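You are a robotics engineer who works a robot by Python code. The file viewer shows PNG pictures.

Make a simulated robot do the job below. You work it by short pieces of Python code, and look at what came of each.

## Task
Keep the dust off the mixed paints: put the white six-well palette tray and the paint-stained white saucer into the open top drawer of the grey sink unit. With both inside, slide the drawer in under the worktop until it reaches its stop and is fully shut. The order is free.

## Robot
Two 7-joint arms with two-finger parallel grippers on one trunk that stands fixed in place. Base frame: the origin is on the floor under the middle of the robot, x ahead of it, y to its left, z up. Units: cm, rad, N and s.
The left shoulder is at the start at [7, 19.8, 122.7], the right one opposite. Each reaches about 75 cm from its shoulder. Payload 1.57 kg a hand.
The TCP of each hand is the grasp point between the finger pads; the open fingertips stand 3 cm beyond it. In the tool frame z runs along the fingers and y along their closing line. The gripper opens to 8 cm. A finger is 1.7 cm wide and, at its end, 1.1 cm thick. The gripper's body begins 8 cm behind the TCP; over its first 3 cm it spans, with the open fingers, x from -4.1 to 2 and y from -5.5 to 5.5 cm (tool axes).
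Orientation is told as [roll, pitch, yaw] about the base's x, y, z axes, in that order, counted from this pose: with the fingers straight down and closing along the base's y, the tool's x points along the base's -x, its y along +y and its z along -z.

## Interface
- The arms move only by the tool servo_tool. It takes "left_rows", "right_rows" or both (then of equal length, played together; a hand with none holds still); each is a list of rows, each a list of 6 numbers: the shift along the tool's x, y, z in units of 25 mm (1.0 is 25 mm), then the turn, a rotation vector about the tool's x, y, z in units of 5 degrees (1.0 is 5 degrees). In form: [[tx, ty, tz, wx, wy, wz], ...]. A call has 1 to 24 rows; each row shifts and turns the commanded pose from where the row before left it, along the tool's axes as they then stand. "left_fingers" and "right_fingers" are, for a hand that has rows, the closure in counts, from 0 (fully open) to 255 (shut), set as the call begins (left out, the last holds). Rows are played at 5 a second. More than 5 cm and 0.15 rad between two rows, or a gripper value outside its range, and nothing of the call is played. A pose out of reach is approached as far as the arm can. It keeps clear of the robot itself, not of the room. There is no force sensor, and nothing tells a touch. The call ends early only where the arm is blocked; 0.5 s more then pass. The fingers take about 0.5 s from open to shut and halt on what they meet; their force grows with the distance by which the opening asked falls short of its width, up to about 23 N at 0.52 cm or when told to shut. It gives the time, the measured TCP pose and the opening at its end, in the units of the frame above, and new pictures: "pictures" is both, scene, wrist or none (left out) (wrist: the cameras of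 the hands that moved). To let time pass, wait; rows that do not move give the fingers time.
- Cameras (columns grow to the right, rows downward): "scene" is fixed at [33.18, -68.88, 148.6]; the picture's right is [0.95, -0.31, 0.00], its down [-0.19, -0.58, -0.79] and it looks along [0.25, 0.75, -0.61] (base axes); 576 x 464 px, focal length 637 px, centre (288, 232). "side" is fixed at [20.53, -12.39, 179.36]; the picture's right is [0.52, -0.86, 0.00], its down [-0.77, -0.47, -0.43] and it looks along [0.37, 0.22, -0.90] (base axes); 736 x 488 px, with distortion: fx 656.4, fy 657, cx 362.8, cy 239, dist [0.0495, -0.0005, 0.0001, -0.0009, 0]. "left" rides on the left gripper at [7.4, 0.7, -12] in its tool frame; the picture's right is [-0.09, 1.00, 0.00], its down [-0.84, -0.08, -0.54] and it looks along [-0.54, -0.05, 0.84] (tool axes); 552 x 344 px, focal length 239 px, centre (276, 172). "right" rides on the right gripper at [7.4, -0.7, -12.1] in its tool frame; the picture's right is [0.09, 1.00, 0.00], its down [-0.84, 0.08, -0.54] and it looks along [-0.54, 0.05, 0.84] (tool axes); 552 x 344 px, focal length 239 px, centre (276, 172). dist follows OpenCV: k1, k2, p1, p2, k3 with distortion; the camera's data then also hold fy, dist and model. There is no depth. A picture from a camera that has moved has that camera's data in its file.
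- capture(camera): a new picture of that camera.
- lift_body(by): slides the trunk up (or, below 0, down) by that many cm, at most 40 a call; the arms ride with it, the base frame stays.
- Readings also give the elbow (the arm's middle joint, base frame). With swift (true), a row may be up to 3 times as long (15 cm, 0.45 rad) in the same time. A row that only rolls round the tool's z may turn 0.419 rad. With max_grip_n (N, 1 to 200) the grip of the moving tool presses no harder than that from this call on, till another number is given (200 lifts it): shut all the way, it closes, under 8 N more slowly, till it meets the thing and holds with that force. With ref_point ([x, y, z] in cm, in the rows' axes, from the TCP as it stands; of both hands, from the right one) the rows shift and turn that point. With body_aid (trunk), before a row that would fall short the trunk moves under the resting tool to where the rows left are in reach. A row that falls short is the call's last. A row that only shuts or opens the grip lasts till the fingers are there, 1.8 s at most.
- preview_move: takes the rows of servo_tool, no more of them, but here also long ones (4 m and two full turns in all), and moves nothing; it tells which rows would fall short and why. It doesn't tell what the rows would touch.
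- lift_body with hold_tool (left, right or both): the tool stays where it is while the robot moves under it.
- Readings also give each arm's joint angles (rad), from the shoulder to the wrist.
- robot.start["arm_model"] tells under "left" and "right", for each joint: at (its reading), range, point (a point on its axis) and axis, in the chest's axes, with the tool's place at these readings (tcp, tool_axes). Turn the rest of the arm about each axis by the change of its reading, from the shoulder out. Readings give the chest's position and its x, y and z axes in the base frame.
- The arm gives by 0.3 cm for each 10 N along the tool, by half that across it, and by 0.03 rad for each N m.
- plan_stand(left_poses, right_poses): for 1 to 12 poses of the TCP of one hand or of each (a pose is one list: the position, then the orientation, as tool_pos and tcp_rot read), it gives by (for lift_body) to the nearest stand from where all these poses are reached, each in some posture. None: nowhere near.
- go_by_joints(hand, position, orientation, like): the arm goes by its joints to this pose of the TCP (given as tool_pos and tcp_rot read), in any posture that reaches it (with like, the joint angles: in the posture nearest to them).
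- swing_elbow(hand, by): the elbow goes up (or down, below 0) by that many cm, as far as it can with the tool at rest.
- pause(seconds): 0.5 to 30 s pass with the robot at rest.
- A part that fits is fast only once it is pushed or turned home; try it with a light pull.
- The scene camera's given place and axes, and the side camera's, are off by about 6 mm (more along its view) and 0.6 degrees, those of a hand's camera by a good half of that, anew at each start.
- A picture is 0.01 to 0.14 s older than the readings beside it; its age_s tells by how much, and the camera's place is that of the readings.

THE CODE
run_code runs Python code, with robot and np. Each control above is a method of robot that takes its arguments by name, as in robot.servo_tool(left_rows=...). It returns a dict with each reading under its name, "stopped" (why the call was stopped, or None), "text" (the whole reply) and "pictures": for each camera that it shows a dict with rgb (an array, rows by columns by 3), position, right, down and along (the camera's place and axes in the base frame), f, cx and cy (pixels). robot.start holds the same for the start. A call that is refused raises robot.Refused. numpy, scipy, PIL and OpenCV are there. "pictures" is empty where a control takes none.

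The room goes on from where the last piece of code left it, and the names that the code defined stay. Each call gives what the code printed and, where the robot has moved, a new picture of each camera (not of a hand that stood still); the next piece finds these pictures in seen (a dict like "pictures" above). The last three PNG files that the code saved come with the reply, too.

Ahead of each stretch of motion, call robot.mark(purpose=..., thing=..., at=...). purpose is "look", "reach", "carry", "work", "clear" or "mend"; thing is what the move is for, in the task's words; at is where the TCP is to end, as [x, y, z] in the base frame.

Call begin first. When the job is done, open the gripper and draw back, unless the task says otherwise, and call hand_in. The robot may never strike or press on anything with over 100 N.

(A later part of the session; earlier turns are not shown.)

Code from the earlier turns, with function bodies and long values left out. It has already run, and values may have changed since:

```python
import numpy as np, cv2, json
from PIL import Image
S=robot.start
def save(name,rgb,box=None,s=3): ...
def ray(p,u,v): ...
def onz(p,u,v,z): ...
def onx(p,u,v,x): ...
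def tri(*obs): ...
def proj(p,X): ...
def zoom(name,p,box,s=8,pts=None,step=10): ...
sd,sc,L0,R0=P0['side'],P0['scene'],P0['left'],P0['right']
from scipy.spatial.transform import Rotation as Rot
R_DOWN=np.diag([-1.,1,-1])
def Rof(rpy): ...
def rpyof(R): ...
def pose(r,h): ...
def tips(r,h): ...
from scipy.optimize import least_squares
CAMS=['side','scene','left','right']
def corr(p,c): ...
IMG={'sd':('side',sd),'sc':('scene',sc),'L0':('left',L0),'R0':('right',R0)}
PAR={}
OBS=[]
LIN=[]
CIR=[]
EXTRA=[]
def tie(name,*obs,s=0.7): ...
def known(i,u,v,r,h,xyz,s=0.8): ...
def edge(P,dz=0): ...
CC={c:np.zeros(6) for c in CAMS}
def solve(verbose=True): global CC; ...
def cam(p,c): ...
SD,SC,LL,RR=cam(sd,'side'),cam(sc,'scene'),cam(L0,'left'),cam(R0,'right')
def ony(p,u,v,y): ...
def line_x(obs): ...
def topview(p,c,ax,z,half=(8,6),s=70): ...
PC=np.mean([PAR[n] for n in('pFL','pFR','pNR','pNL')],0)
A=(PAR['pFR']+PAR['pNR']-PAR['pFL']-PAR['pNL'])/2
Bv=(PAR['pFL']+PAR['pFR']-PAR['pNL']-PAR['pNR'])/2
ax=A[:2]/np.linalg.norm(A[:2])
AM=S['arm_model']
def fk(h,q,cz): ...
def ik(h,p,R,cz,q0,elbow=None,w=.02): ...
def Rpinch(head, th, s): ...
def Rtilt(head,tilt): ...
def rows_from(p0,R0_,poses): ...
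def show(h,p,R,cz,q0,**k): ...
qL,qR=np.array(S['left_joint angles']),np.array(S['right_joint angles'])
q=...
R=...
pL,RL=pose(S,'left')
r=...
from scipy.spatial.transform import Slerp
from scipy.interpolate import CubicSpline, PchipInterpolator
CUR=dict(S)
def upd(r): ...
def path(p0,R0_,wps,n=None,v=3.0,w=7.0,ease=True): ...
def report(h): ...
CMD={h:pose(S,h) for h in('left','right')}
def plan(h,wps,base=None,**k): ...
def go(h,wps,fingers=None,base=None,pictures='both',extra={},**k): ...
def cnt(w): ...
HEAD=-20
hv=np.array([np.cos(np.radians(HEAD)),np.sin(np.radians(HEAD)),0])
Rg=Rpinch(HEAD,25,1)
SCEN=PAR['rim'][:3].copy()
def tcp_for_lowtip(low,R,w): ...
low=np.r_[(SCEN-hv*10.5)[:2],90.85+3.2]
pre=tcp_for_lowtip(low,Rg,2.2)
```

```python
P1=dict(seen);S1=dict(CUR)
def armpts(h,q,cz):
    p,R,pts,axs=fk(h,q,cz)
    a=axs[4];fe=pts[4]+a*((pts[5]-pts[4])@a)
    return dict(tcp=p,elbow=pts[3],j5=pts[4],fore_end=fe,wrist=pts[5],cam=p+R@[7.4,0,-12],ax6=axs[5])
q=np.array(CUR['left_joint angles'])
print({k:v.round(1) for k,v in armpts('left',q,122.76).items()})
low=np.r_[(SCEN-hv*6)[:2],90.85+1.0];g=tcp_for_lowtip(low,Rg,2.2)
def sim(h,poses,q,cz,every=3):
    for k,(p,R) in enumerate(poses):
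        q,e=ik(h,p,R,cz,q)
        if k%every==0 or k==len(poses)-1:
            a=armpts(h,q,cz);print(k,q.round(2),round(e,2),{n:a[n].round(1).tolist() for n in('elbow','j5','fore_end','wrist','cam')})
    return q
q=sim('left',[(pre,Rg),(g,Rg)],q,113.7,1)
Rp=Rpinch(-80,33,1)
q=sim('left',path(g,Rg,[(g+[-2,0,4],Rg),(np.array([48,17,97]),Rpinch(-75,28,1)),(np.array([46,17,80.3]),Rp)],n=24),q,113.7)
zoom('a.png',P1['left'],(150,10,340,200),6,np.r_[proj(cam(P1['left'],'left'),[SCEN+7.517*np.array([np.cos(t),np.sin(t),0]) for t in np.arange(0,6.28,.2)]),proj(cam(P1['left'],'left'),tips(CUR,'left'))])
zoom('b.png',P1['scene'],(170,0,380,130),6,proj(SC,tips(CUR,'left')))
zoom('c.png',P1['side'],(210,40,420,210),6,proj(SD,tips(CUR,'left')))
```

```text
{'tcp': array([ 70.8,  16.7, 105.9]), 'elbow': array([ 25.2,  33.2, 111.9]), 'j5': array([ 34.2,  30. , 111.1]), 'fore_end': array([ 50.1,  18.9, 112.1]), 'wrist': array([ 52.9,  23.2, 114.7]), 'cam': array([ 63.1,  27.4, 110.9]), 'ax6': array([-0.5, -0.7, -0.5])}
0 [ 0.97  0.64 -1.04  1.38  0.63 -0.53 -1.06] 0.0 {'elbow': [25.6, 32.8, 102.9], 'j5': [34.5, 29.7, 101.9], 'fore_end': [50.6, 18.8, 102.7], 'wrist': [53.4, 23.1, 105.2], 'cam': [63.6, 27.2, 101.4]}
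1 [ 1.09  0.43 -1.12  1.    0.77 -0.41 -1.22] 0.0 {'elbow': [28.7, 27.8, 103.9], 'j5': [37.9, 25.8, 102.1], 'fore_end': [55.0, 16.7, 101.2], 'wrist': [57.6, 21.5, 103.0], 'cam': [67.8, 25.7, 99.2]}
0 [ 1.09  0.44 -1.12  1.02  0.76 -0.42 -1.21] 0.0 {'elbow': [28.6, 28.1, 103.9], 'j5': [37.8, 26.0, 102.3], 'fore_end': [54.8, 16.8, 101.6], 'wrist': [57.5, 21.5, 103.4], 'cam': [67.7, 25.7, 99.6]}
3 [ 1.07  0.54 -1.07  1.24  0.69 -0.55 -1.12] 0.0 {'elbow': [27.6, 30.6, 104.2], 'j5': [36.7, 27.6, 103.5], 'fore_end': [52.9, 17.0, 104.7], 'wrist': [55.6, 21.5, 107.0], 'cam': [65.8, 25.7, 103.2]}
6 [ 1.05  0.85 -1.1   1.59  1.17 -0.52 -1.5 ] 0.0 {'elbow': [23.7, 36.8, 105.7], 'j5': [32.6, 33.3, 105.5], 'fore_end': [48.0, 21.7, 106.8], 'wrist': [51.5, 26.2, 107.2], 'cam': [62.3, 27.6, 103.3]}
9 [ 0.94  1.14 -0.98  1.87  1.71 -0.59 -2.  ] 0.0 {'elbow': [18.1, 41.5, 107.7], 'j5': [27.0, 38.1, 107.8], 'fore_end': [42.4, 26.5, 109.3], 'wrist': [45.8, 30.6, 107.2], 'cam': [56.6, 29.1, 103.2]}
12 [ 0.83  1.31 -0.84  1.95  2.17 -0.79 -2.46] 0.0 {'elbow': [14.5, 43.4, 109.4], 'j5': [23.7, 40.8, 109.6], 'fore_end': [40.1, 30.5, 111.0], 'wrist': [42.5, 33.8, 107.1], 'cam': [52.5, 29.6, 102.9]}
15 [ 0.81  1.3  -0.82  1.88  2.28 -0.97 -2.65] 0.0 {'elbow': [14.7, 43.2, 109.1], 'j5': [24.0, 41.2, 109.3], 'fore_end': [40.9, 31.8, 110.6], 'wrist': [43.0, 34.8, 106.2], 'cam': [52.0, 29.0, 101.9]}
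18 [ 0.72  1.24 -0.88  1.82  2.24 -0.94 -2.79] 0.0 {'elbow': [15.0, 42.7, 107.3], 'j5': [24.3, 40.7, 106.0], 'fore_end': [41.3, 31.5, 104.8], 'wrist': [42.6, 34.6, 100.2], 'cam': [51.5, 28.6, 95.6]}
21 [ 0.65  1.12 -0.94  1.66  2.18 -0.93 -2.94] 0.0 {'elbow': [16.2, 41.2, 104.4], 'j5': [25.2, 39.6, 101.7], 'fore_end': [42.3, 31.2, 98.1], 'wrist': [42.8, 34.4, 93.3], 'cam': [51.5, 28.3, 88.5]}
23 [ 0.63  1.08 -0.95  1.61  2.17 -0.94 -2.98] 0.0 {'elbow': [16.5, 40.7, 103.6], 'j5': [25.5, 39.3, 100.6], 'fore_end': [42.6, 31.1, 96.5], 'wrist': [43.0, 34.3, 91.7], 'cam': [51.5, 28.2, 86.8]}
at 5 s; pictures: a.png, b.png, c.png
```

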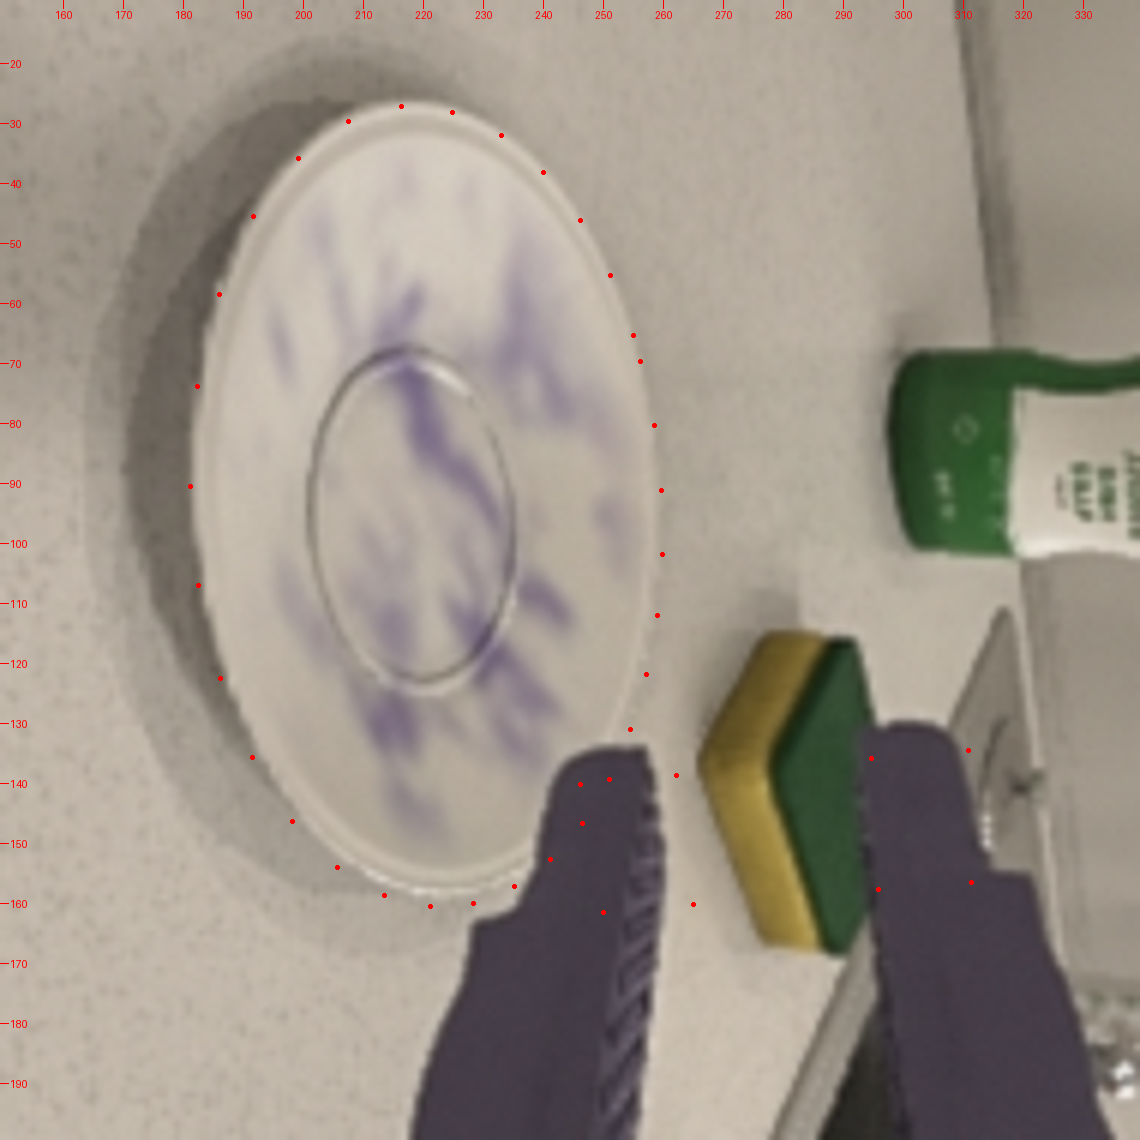

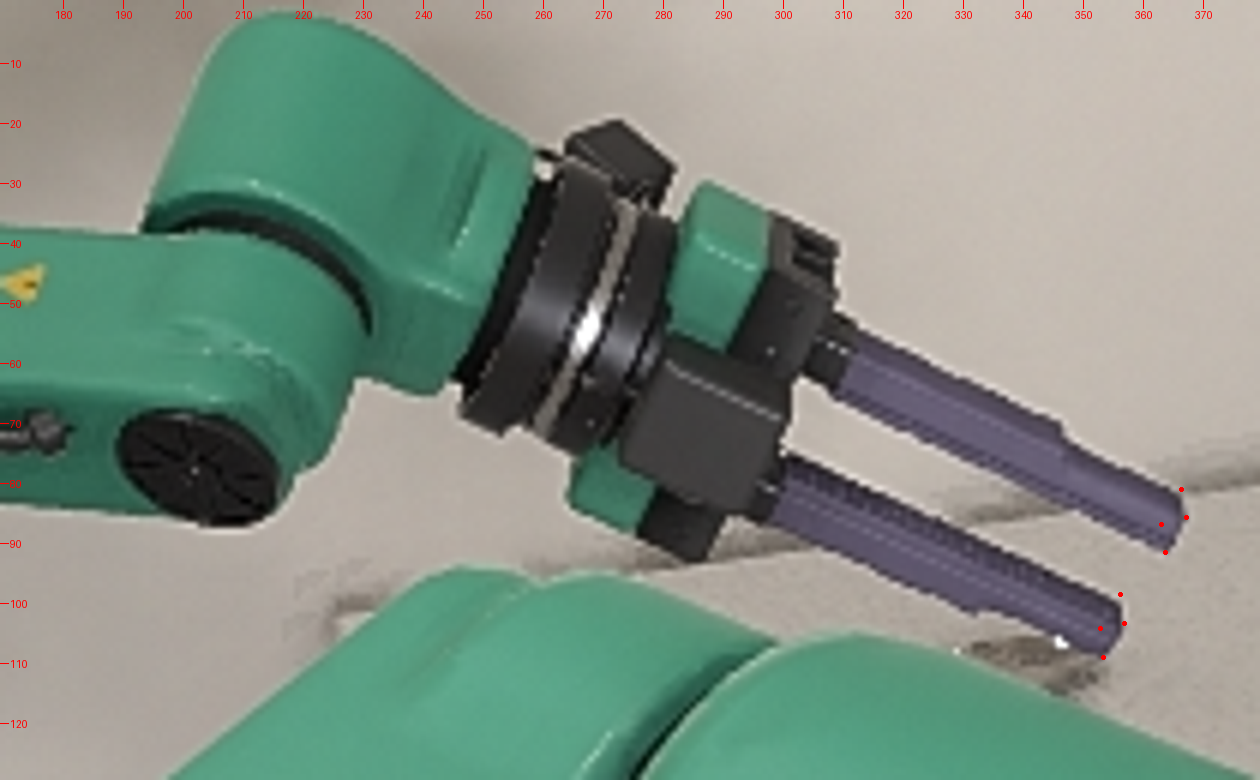

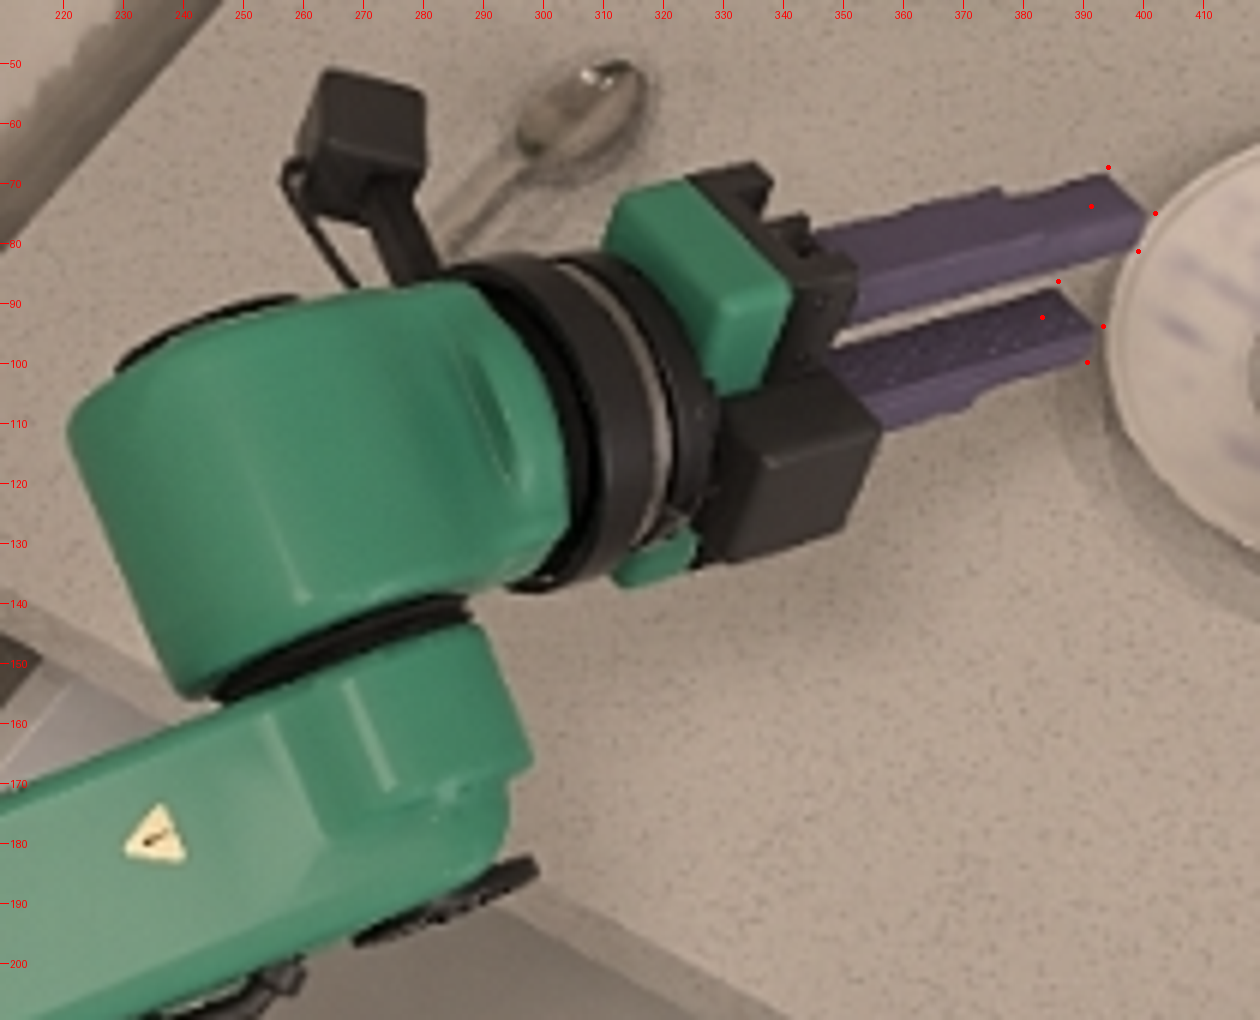

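```python
def mount(r,p,h):
    t,R=pose(r,h);B=np.array([p['right'],p['down'],p['along']]).T
    return (R.T@(p['position']-t)).round(2),(R.T@B).T.round(4).tolist()
print(mount(S,L0,'left'));print(mount(S1,P1['left'],'left'));print(mount(S,R0,'right'))
robot.mark(purpose='reach',thing='paint-stained white saucer',at=[float(v) for v in pre])
r=upd(robot.lift_body(by=-9));report('left');report('right')
for h in CMD: CMD[h]=(CMD[h][0]+[0,0,-9],CMD[h][1])
P2={c:robot.capture(camera=c)['pictures'][c] for c in('left','scene','side','right')};S2=dict(CUR)
print(mount(S2,P2['left'],'left'));print(mount(S2,P2['right'],'right'))
print(L0['position'],P1['left']['position'],P2['left']['position'],R0['position'],P2['right']['position'])
print(CMD['left'][0])
rimpts=lambda:[PAR['rim'][:3]+PAR['rim'][3]*np.array([np.cos(t),np.sin(t),0]) for t in np.arange(0,6.28,.2)]
zoom('a.png',P2['left'],(190,0,350,220),6,np.r_[proj(cam(P2['left'],'left'),rimpts()),proj(cam(P2['left'],'left'),tips(CUR,'left'))])
zoom('b.png',P2['scene'],(290,90,480,210),7,np.r_[proj(SC,rimpts()),proj(SC,tips(CUR,'left'))])
zoom('c.png',P2['side'],(340,50,500,160),8,np.r_[proj(SD,rimpts()),proj(SD,tips(CUR,'left'))])
```

```text
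(array([  7.16,   0.86, -12.1 ]), [[-0.0931, 0.9956, 0.0006], [-0.8366, -0.0778, -0.5423], [-0.5399, -0.051, 0.8403]])
(array([  7.59,   0.66, -11.98]), [[-0.0937, 0.9955, 0.0008], [-0.836, -0.0783, -0.543], [-0.5406, -0.0516, 0.8397]])
(array([  7.42,  -0.8 , -11.94]), [[0.0932, 0.9956, -0.003], [-0.8369, 0.0768, -0.5421], [-0.5394, 0.053, 0.8404]])
left tcp [71.1  16.78 96.66] tip [73.65 15.84 95.38] rot [1.131, 0.0, -1.923] w 2.22 q [0.965, 0.665, -1.025, 1.415, 0.637, -0.55, -1.07] elbow [25.26, 33.55, 102.81] chest [0.27, -0.04, 113.6] t 6.6 stopped None
right tcp [ 47.31 -36.11  96.38] tip [ 47.31 -36.11  93.38] rot [0.0, 0.001, -0.001] w 7.99 q [1.154, 1.154, -0.935, 1.723, 1.442, -1.84, 0.497] elbow [18.9, -41.63, 110.24] chest [0.27, -0.04, 113.6] t 6.6 stopped None
(array([  7.46,   0.5 , -12.06]), [[-0.0925, 0.9957, -0.0013], [-0.8373, -0.0786, -0.5411], [-0.5388, -0.049, 0.841]])
(array([  7.44,  -0.72, -12.11]), [[0.0919, 0.9958, -0.0002], [-0.8378, 0.0772, -0.5405], [-0.5383, 0.0498, 0.8414]])
[ 32.21  37.68 115.35] [ 63.55  27.41 111.23] [ 63.63  27.47 102.25] [ 39.98 -36.76 117.31] [ 39.88 -36.82 108.5 ]
[71.26035477 16.5527981  96.31479335]
at 7 s; pictures: scene, right, left, side, a.png, b.png, c.png
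```

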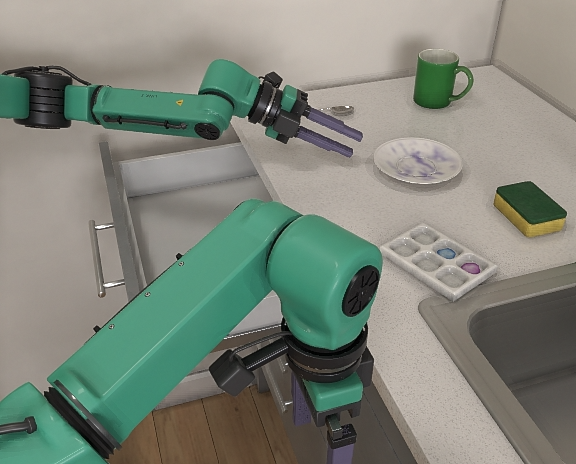

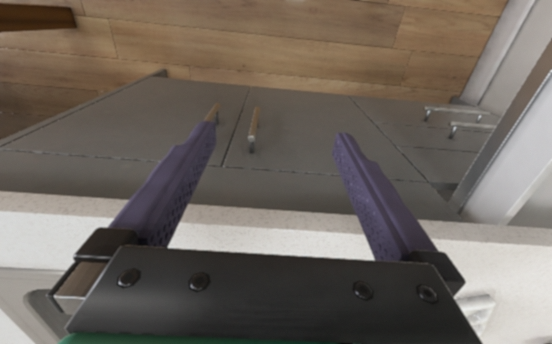

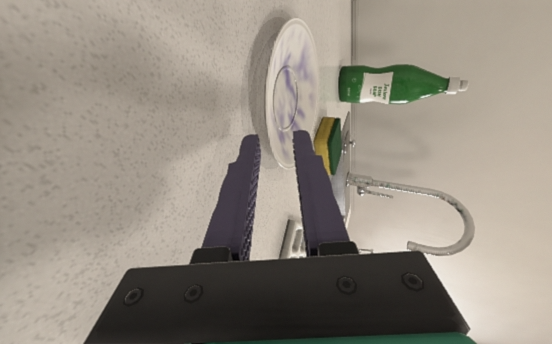

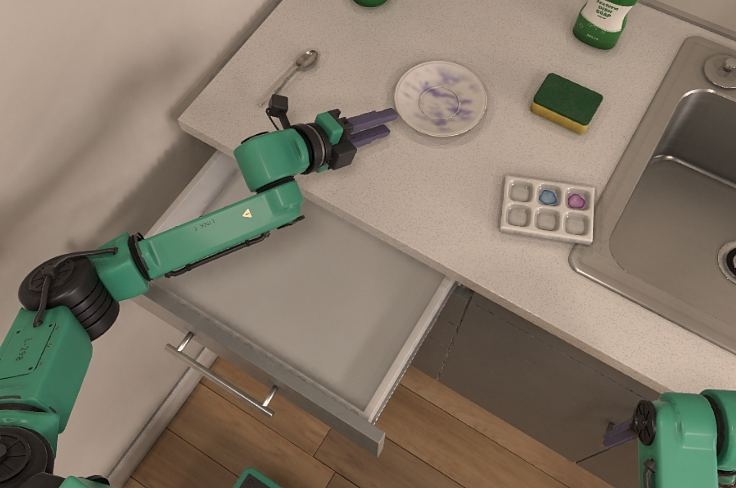

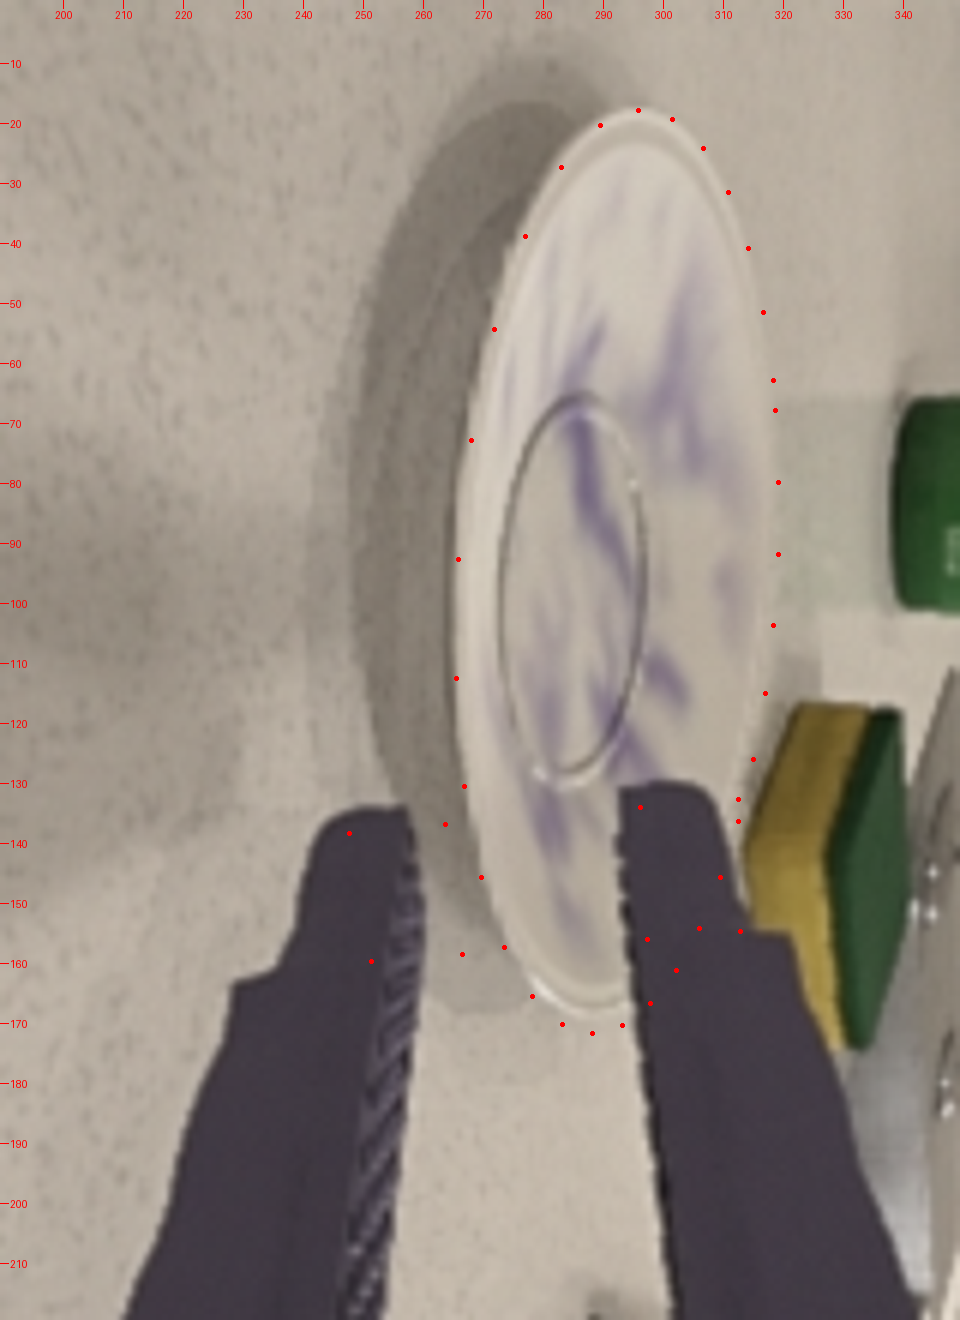

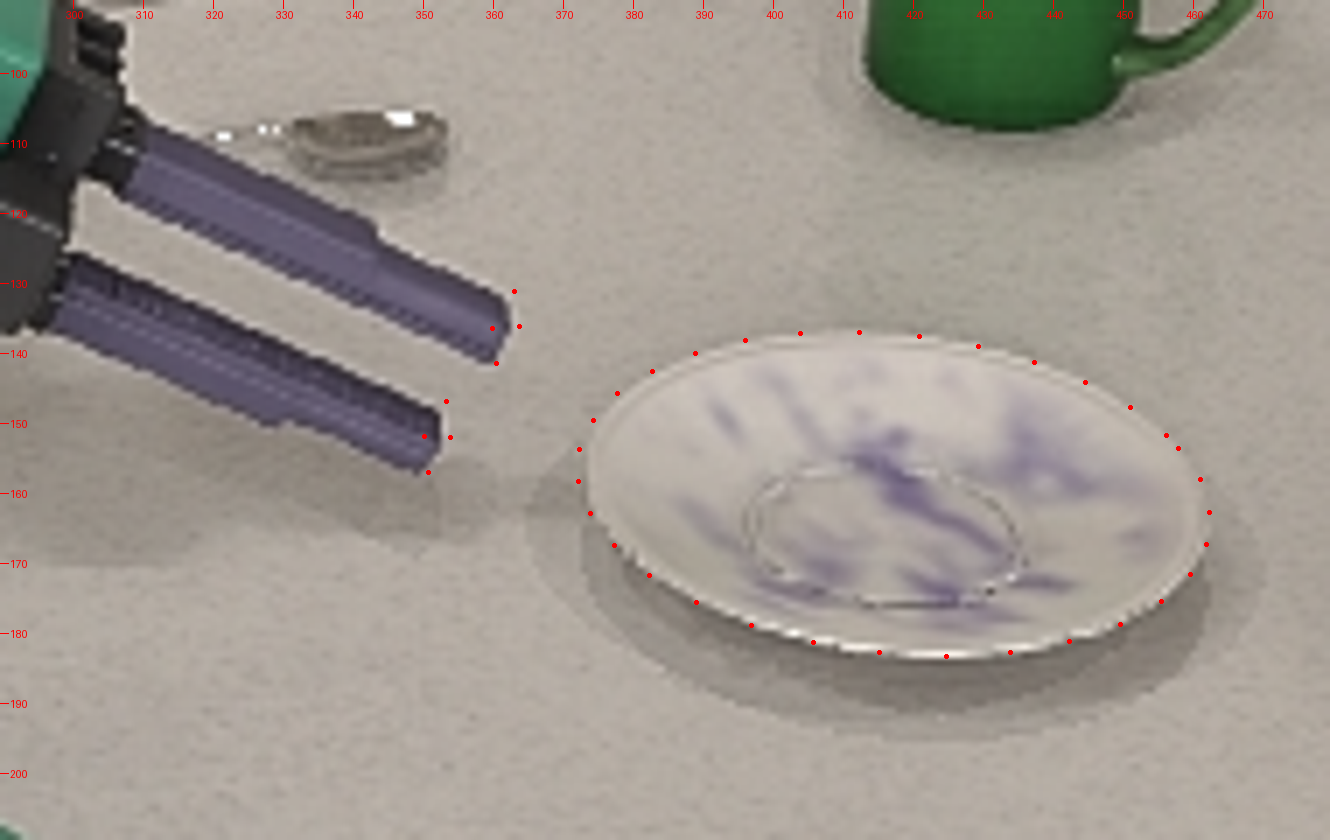

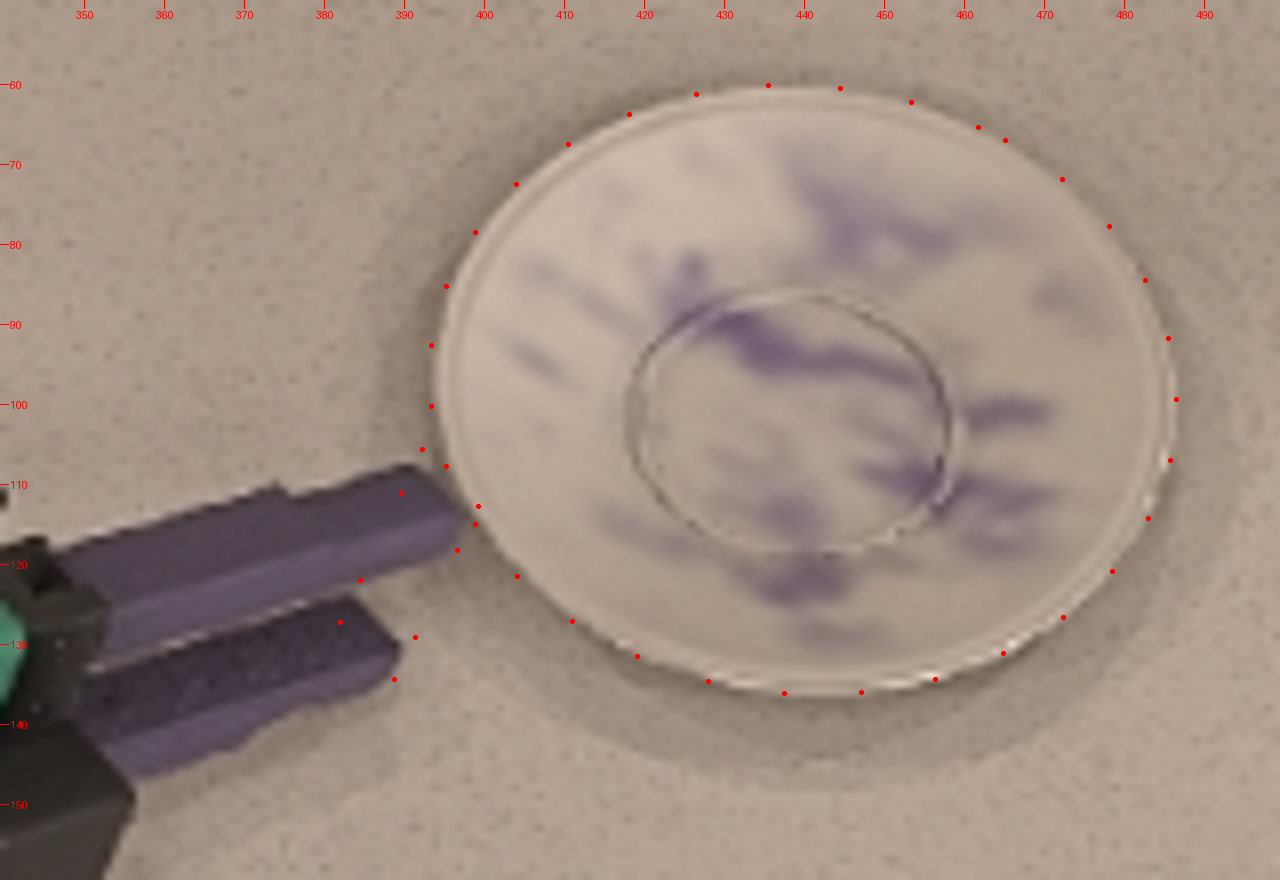

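```python
def orth(B):
    U,_,Vt=np.linalg.svd(B);return U@Vt
MT={'left':(np.array([7.4,.7,-12.05]),orth(np.array([[-.093,.9956,0],[-.8368,-.0782,-.542],[-.5396,-.0504,.8404]]).T)),
    'right':(np.array([7.4,-.72,-12.05]),orth(np.array([[.093,.9956,0],[-.8368,.0782,-.542],[-.5396,.0504,.8404]]).T))}
def fuse(r,p,h):
    t,R=pose(r,h);B=orth(np.array([p['right'],p['down'],p['along']]).T);R2=B@MT[h][1].T
    Rf=orth(.35*R+.65*R2);t2=p['position']-Rf@MT[h][0];return .35*t+.65*t2,Rf
def handcam(p,t,R,h):
    q=dict(p);q['position']=t+R@MT[h][0];q['right'],q['down'],q['along']=(R@MT[h][1]).T;return q
SNAP={}
def snap(name,r,p,h):
    t,R=fuse(r,p,h);SNAP[name]=(t,R);IMG[name]=(h,handcam(p,t,R,h));PAR['d_'+name]=np.zeros(6);return t
def tool(P,name):
    t,R=SNAP[name];d=P['d_'+name];return t+d[:3],Rot.from_rotvec(d[3:]).as_matrix()@R
def camof(P,C,i):
    c,p=IMG[i]
    if i in SNAP: p=handcam(p,*tool(P,i),c)
    return corr(p,C[c])
def K(i): return camof(PAR,CC,i)
for a in[('L0',S,L0,'left'),('R0',S,R0,'right'),('L1',S1,P1['left'],'left'),('L2',S2,P2['left'],'left'),('R2',S2,P2['right'],'right')]: print(a[0],snap(*a).round(2))
del OBS[:17]
def fing(i,u,v,sn,xyz,s):
    def fn(P,sn=sn,xyz=np.array(xyz,float)):
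        t,R=tool(P,sn);return t+R@(xyz+[0,0,P['tipdz'][0]])
    OBS.append((i,u,v,fn,s))
PAR['tipdz']=np.zeros(1);EXTRA.append(lambda P:[P['tipdz'][0]/.08])
for i,u,v,h,xyz,s in [('sc',312.7,363,'R0',(-.8,4,3),1.2),('sc',296,366.7,'R0',(.8,4,3),1.2),('sc',349.7,443.8,'R0',(-.8,-4.85,2.95),2),('sc',332.5,448.3,'R0',(.8,-4.85,2.95),2),
 ('sc',137.3,104,'L0',(-.8,-4.85,2.95),1),('sc',127.8,105.5,'L0',(.8,-4.85,2.95),1),('sd',161.7,223,'L0',(-.8,-4.85,2.95),1),('sd',154,232,'L0',(.8,-4.85,2.95),1),('sd',635,437.7,'R0',(.8,4,3),1),
 ('L0',221.3,158,'L0',(-.8,-4,3),1),('L0',216.2,137.7,'L0',(.8,-4,3),1),('L0',334.5,148,'L0',(-.8,4,3),1),('L0',335.2,126.5,'L0',(.8,4,3),1),
 ('R0',215.5,143,'R0',(-.8,-4,3),1),('R0',214,121.5,'R0',(.8,-4,3),1),('R0',331.7,153,'R0',(-.8,4,3),1),('R0',336.8,132.3,'R0',(.8,4,3),1),
 ('L2',257.3,133.7,'L2',(.8,-1.15,3),1),('L2',292.5,130.7,'L2',(.8,1.15,3),1),
 ('sc',360,141.5,'L2',(-.8,1.15,3),.6),('sc',352.3,148,'L2',(.8,-1.15,3),.6),('sd',383.2,123.8,'L2',(.8,-1.15,3),.6),('sd',389.5,130.3,'L2',(-.8,-1.15,3),.6),
 ('sc',363.5,91.3,'L1',(-.8,1.15,3),.6),('sd',385,87.5,'L1',(.8,-1.15,3),.6),('sd',392,94.3,'L1',(-.8,-1.15,3),.6)]:
    fing(i,u,v,h,xyz,s)
def addobs(name,*obs,s=.7):
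    for i,u,v in obs: OBS.append((i,u,v,lambda P,n=name:P[n],s))
addobs('s1',('L1',240,109.5),('L2',300.5,112));addobs('s2',('L1',218,59.5),('L2',289,55.5));addobs('s3',('L1',251,96),('L2',310.5,99),s=1.2);addobs('s4',('L1',214.5,115),('L2',280.8,118.5),s=1.2);addobs('s5',('L1',229,115),('L2',291.3,118.5),s=1.2)
for i,u,v in [('L1',217,26.3),('L1',200,35),('L1',186.5,58),('L1',181.3,90),('L1',186.8,122),('L1',199,145.5),('L1',221,158.8),('L1',256.5,115),('L1',258.8,90),('L1',252,57),('L1',240,37.5),
  ('L2',296,17.3),('L2',283,27),('L2',271.8,54),('L2',265.5,93),('L2',267,130),('L2',274,156),('L2',287.5,168.5),('L2',316.3,115),('L2',318.7,80),('L2',314.3,41),('L2',307,24),('sc',373.3,156),('sc',378.3,145.5),('sc',378,167.5)]:
    CIR.append((i,u,v,lambda P:(P['rim'][:3],P['rim'][3]),.8))
for i,u,v in [('L1',217,67),('L1',201.3,94),('L1',220,123.7),('L1',235.3,100),('L2',286.5,65),('L2',272.7,98),('L2',283,129.3),('L2',297,93)]:
    CIR.append((i,u,v,lambda P:(np.r_[P['rim'][:2],P['ring'][0]],P['ring'][1]),.9))
def solve(verbose=True):
    global CC
    names=list(PAR);x0=np.concatenate([CC[c] for c in CAMS]+[PAR[n] for n in names])
    def unpack(x):
        C={c:x[6*k:6*k+6] for k,c in enumerate(CAMS)};P={};k=24
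        for n in names: P[n]=x[k:k+len(PAR[n])];k+=len(PAR[n])
        return C,P
    def f(x,tags=None):
        C,P=unpack(x);I={i:camof(P,C,i) for i in IMG};r=[]
        for c in CAMS:
            k=1 if c in('side','scene') else .6
            r+=list(C[c][:3]/(np.array([.4,.4,.7])*k))+list(C[c][3:]/(.007*k))
        for n in SNAP: r+=list(P['d_'+n][:3]/.08)+list(P['d_'+n][3:]/.0015)
        if tags is not None: tags+=['prior']*len(r)
        for i,u,v,fn,s in OBS:
            r+=list((proj(I[i],fn(P))[0]-(u,v))/s)
            if tags is not None: tags+=[(i,u,v)]*2
        for i,u,v,fn,s in LIN:
            X,d=fn(P);o,e=ray(I[i],u,v);n=np.cross(X-o,d);n/=np.linalg.norm(n);r.append(n@e*I[i]['f']/s)
            if tags is not None: tags.append(('lin',i,u,v))
        for i,u,v,fn,s in CIR:
            c,rad=fn(P);X=onz(I[i],u,v,c[2]);d=X-c;d/=np.linalg.norm(d);Y=c+d*rad;t=np.array([d[1],-d[0],0]);a,b=proj(I[i],[Y,Y+.01*t]);t=(b-a)/np.linalg.norm(b-a)
            r.append((t[0]*(v-a[1])-t[1]*(u-a[0]))/s)
            if tags is not None: tags.append(('cir',i,u,v))
        for fn in EXTRA: r+=list(fn(P))
        return np.array(r)
    o=least_squares(f,x0,loss='soft_l1',x_scale='jac',max_nfev=8)
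    C,P=unpack(o.x);CC=C;PAR.update(P)
    tags=[];r=f(o.x,tags);sig=np.sqrt(np.diag(np.linalg.pinv(o.jac.T@o.jac)));SC_,SP=unpack(sig)
    print('rms',np.sqrt((r**2).mean()).round(2),[(tags[k] if k<len(tags) else 'extra',float(round(r[k],1))) for k in np.argsort(-abs(r))[:6]])
    for c in CAMS: print(c,C[c][:3].round(2),np.degrees(C[c][3:]).round(2))
    if verbose:
        for n in (names if verbose is True else verbose): print(n,P[n].round(3),SP[n].round(2))
solve(['W','rim','ring','tipdz','d_L1','d_L2','pFL','pFR','pNR','pNL','blue','pink','s1','s2','s3','s4','dR1'])
def rect(p,x0,x1,y0,y1,z,s=12):
    X,Y=np.meshgrid(np.arange(x0,x1,1/s),np.arange(y0,y1,1/s));uv=proj(p,np.c_[X.ravel(),Y.ravel(),np.full(X.size,z)]).reshape(X.shape+(2,)).astype(np.float32)
    g=cv2.remap(np.asarray(p['rgb']).astype(np.float32).mean(2),uv[...,0],uv[...,1],cv2.INTER_CUBIC)
    return cv2.GaussianBlur(g,(0,0),1)-cv2.GaussianBlur(g,(0,0),4)
def ncc_z(pa,pb,box,zs,m=6):
    out=[]
    for z in zs:
        a,b=rect(pa,*box,z),rect(pb,*box,z);c=cv2.matchTemplate(a,b[m:-m,m:-m].copy(),cv2.TM_CCOEFF_NORMED);k=np.unravel_index(c.argmax(),c.shape)
        out.append((round(float(z),2),round(float(c[m,m]),2),round(float(c.max()),2),int(k[1]-m),int(k[0]-m)))
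    return out
for box in[(66,72,22,27),(72,78,21,27),(64,69,18,23)]:
    print(box,ncc_z(K('L1'),K('L2'),box,np.arange(90.5,91.5,.15)))
```

```text
L0 [ 39.52  36.94 103.27]
R0 [ 47.38 -36.03 105.29]
L1 [ 71.01  16.81 105.5 ]
L2 [71.06 16.84 96.55]
R2 [ 47.27 -36.11  96.42]
rms 0.54 [(('L0', 37, 15), -1.9), (('sd', 272, 415), -1.8), (('cir', 'L1', 256.5, 115), 1.7), (('cir', 'L1', 217, 67), -1.6), (('cir', 'R0', 545, 289), 1.5), (('cir', 'R0', 540, 311), 1.5)]
side [ 0.   -0.49  0.03] [-0.35 -0.41 -0.16]
scene [ 0.17  0.13 -0.15] [-0.02  0.2  -0.01]
left [-0.01  0.11 -0.02] [-0.08 -0.07  0.09]
right [0.01 0.34 0.61] [-0.19  0.2   0.14]
W [ 5.8556e+01 -2.0000e-03  9.0921e+01  2.9590e+00] [0.13 0.   0.19 0.1 ]
rim [83.324 12.07  92.949  7.477] [0.09 0.07 0.09 0.03]
ring [91.555  3.302] [0.1  0.04]
tipdz [-0.011] [0.07]
d_L1 [ 0.02   0.003 -0.001 -0.    -0.     0.   ] [0.06 0.06 0.06 0.   0.   0.  ]
d_L2 [-0.031  0.005 -0.019 -0.     0.    -0.   ] [0.06 0.06 0.06 0.   0.   0.  ]
pFL [76.318 -3.32  92.106] [0.14 0.13 0.15]
pFR [ 81.065 -15.702  92.392] [0.15 0.12 0.15]
pNR [ 72.546 -18.919  92.571] [0.17 0.14 0.2 ]
pNL [67.808 -6.679 92.135] [0.1  0.11 0.12]
blue [ 76.352 -10.394  91.711] [0.12 0.11 0.15]
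pink [ 77.85  -14.317  91.8  ] [0.13 0.11 0.16]
s1 [85.583  8.467 91.859] [0.11 0.09 0.11]
s2 [85.455 15.771 91.852] [0.12 0.09 0.11]
s3 [88.26   8.667 92.426] [0.17 0.13 0.15]
s4 [81.228 11.157 91.548] [0.12 0.1  0.12]
dR1 [32.692 -6.738 87.603] [0.09 0.12 0.16]
(66, 72, 22, 27) [(90.5, 0.03, 0.03, 1, 0), (90.65, 0.04, 0.04, 6, 6), (90.8, 0.04, 0.05, -2, 0), (90.95, 0.03, 0.05, 2, 4), (91.1, 0.03, 0.06, 0, 3), (91.25, 0.03, 0.06, -1, 2), (91.4, 0.02, 0.05, 6, 6)]
(72, 78, 21, 27) [(90.5, -0.08, 0.0, -4, -6), (90.65, -0.08, 0.0, -4, -6), (90.8, -0.08, 0.0, -4, -6), (90.95, -0.08, 0.0, -5, -6), (91.1, -0.08, 0.0, -6, -6), (91.25, -0.08, 0.0, -6, -6), (91.4, -0.08, 0.0, -6, -6)]
(64, 69, 18, 23) [(90.5, 0.02, 0.08, -3, -6), (90.65, 0.01, 0.08, -6, 4), (90.8, 0.0, 0.08, -3, 6), (90.95, -0.0, 0.08, -3, 5), (91.1, -0.02, 0.08, -1, 6), (91.25, -0.03, 0.09, 1, -3), (91.4, -0.04, 0.11, 1, -3)]
at 7 s; pictures: none, as the robot has not moved
```

```python
def rectrgb(p,x0,x1,y0,y1,z,s=20):
    X,Y=np.meshgrid(np.arange(x0,x1,1/s),np.arange(y0,y1,1/s));uv=proj(p,np.c_[X.ravel(),Y.ravel(),np.full(X.size,z)]).reshape(X.shape+(2,)).astype(np.float32)
    return cv2.remap(np.asarray(p['rgb']).astype(np.uint8),uv[...,0],uv[...,1],cv2.INTER_CUBIC)
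b=(56,84,2,30)
Image.fromarray(np.hstack([rectrgb(K(i),*b,90.92,24) for i in('L1','L2')])).save('a.png')
for box in[(67,72,14,19),(70,75,15,20),(68,72,17,20),(72,76,17,20)]:
    print(box,ncc_z(K('L1'),K('L2'),box,np.arange(90.5,91.5,.15)))
```

```text
(67, 72, 14, 19) [(90.5, 0.27, 0.8, -1, 2), (90.65, 0.53, 0.8, -1, 1), (90.8, 0.74, 0.74, 0, 0), (90.95, 0.76, 0.76, 0, 0), (91.1, 0.55, 0.74, 0, -1), (91.25, 0.23, 0.75, 1, -2), (91.4, -0.03, 0.64, 1, -3)]
(70, 75, 15, 20) [(90.5, 0.26, 0.64, -2, 2), (90.65, 0.46, 0.67, -1, 1), (90.8, 0.63, 0.63, 0, 0), (90.95, 0.63, 0.63, 0, 0), (91.1, 0.43, 0.65, 1, -1), (91.25, 0.17, 0.62, 2, -2), (91.4, -0.02, 0.59, 2, -3)]
(68, 72, 17, 20) [(90.5, 0.3, 0.73, -1, 2), (90.65, 0.52, 0.74, -1, 1), (90.8, 0.67, 0.67, 0, 0), (90.95, 0.67, 0.67, 0, 0), (91.1, 0.51, 0.63, 1, -1), (91.25, 0.29, 0.61, 1, -2), (91.4, 0.08, 0.58, 1, -2)]
(72, 76, 17, 20) [(90.5, 0.32, 0.78, -2, 2), (90.65, 0.57, 0.82, -1, 1), (90.8, 0.78, 0.78, 0, 0), (90.95, 0.76, 0.76, 0, 0), (91.1, 0.49, 0.79, 1, -1), (91.25, 0.15, 0.76, 2, -2), (91.4, -0.05, 0.7, 3, -2)]
at 7 s; pictures: a.png
```

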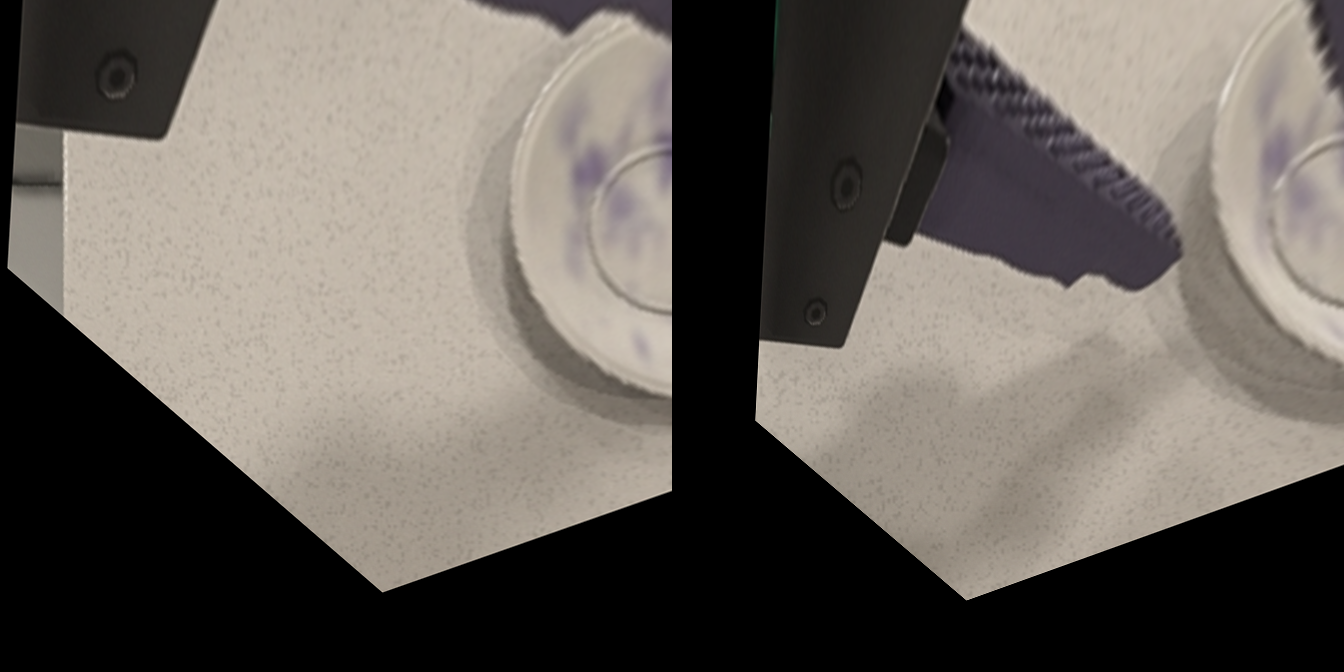

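```python
ZT=90.88;SCEN=PAR['rim'][:3].copy()
CMD['left']=tool(PAR,'L2')
def lowpose(r,z,R=Rg,w=2.22): return (tcp_for_lowtip(np.r_[(SCEN-hv*r)[:2],z],R,w),R)
g=lowpose(5.85,ZT+1.08)[0]
robot.mark(purpose='reach',thing='paint-stained white saucer',at=[float(v) for v in g])
r=go('left',[lowpose(8.6,ZT+1.2),lowpose(7.4,ZT+1.08),lowpose(5.85,ZT+1.08)],n=10)
P3=r['pictures'];S3=dict(CUR);print(snap('L3',S3,P3['left'],'left'),g)
zoom('a.png',P3['left'],(200,0,380,230),6,proj(K('L3'),rimpts()))
zoom('b.png',P3['scene'],(310,110,480,210),8,proj(K('sc'),rimpts()))
```

```text
left tcp [75.75 14.92 94.22] tip [78.31 14.   92.97] rot [1.14, 0.0, -1.917] w 2.16 q [1.086, 0.426, -1.107, 1.012, 0.74, -0.419, -1.204] elbow [28.66, 28.14, 103.76] chest [0.24, -0.06, 113.6] t 8.8 stopped None
 err [ 0.04  0.08 -0.01] [-0.11 -0.3   0.16]
[75.77385586 14.95994636 94.26577595] [75.71240022 14.83998993 94.23385643]
at 9 s; pictures: scene, left, side, a.png, b.png
```

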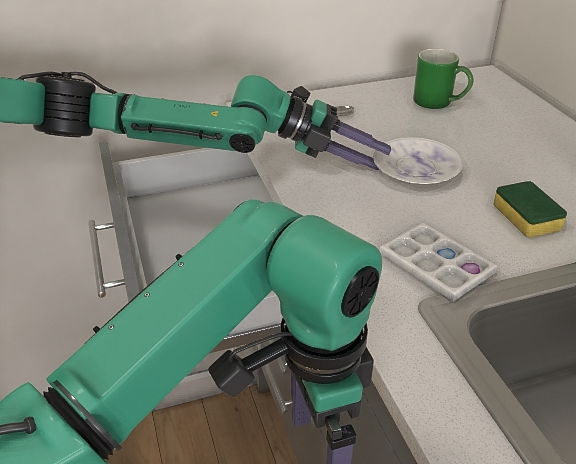

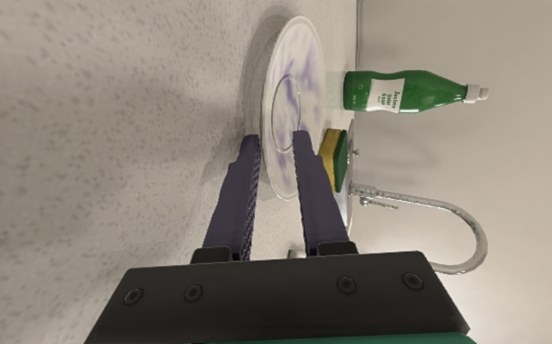

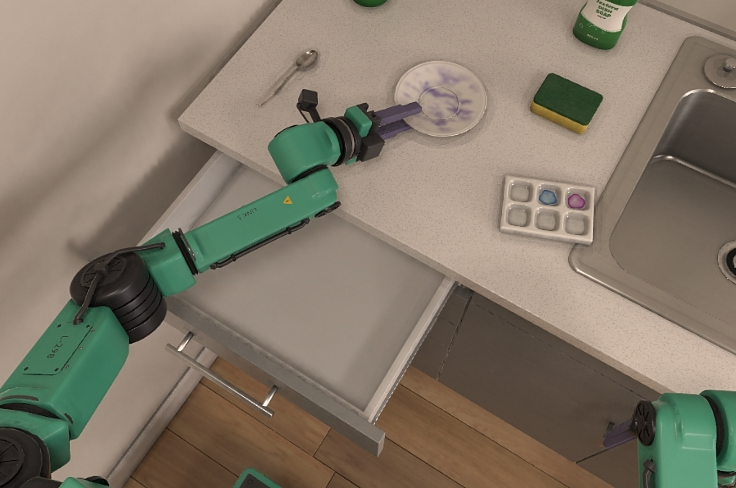

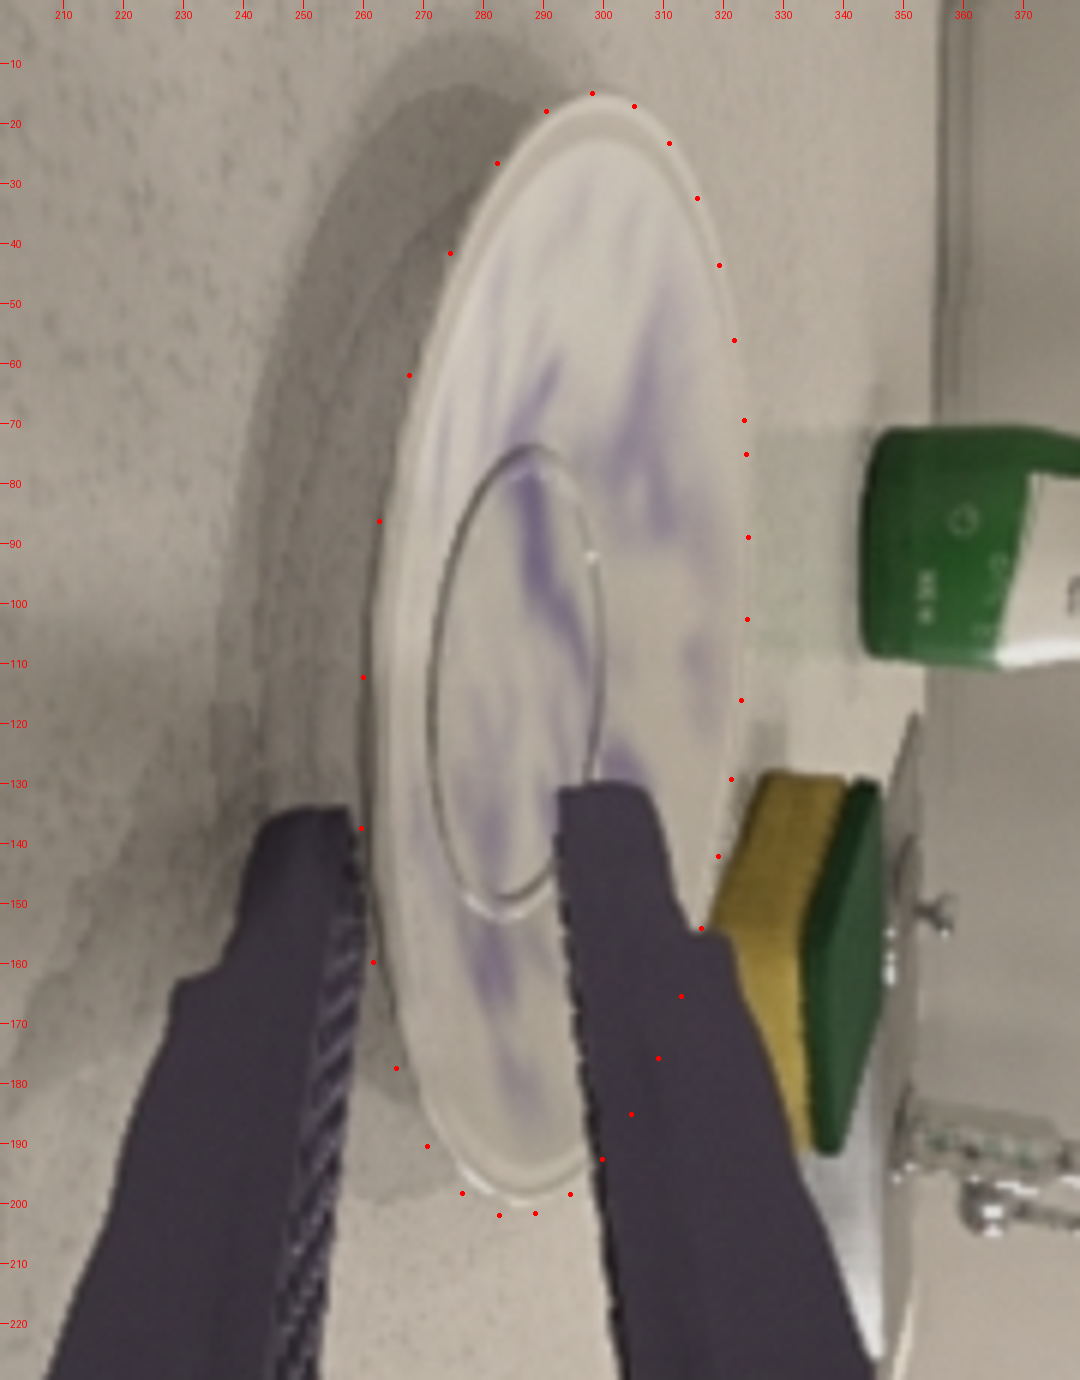

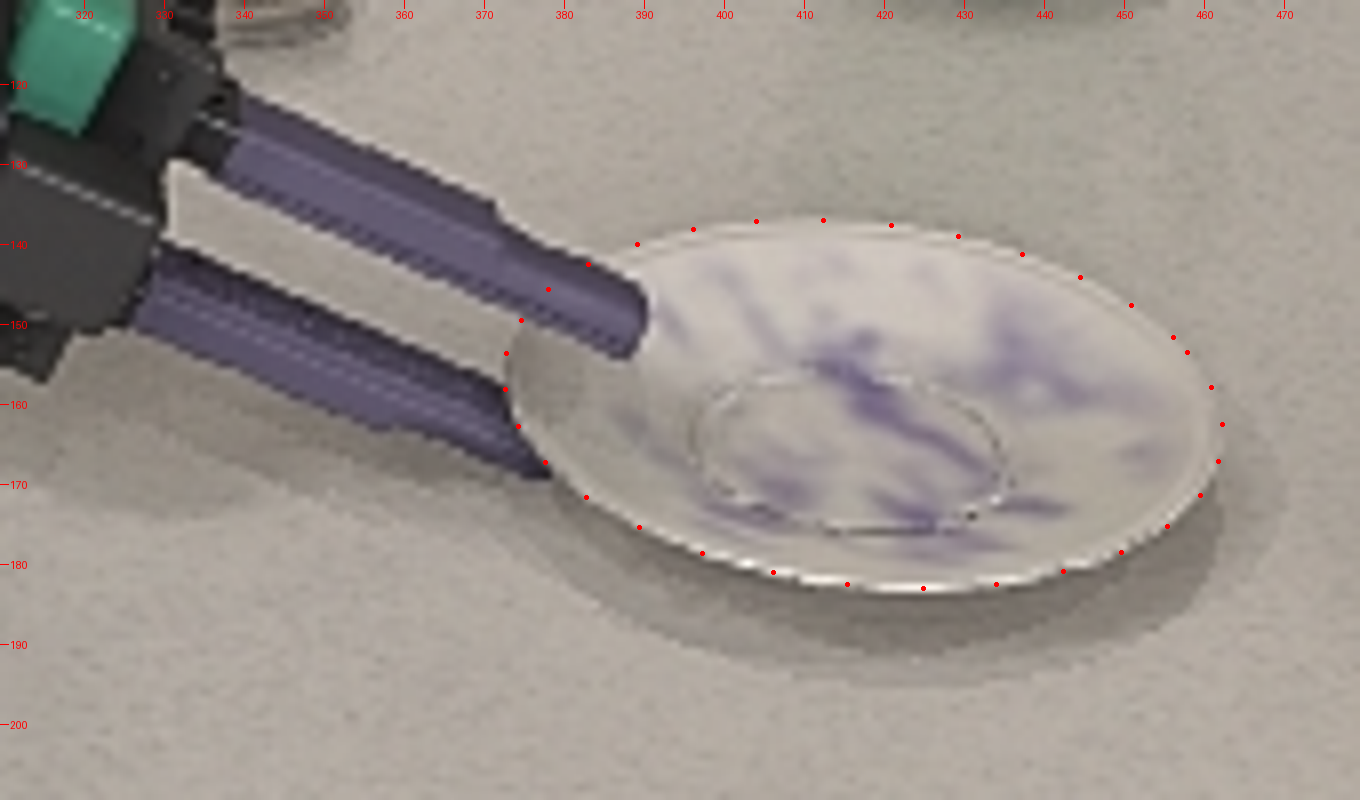

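```python
robot.mark(purpose='reach',thing='paint-stained white saucer',at=[float(v) for v in g])
r=upd(robot.servo_tool(left_rows=[[0]*6],left_fingers=255,pictures='both'));report('left')
P4=r['pictures'];S4=dict(CUR)
zoom('a.png',P4['left'],(200,0,380,230),5)
zoom('b.png',P4['scene'],(310,110,480,210),8,proj(K('sc'),rimpts()))
```

```text
left tcp [75.83 14.54 94.25] tip [78.39 13.62 92.99] rot [1.137, 0.0, -1.914] w 0.2 q [1.086, 0.422, -1.107, 1.011, 0.735, -0.422, -1.201] elbow [28.67, 27.66, 103.83] chest [0.39, -0.16, 113.56] t 10.0 stopped None
at 10 s; pictures: scene, left, side, a.png, b.png
```

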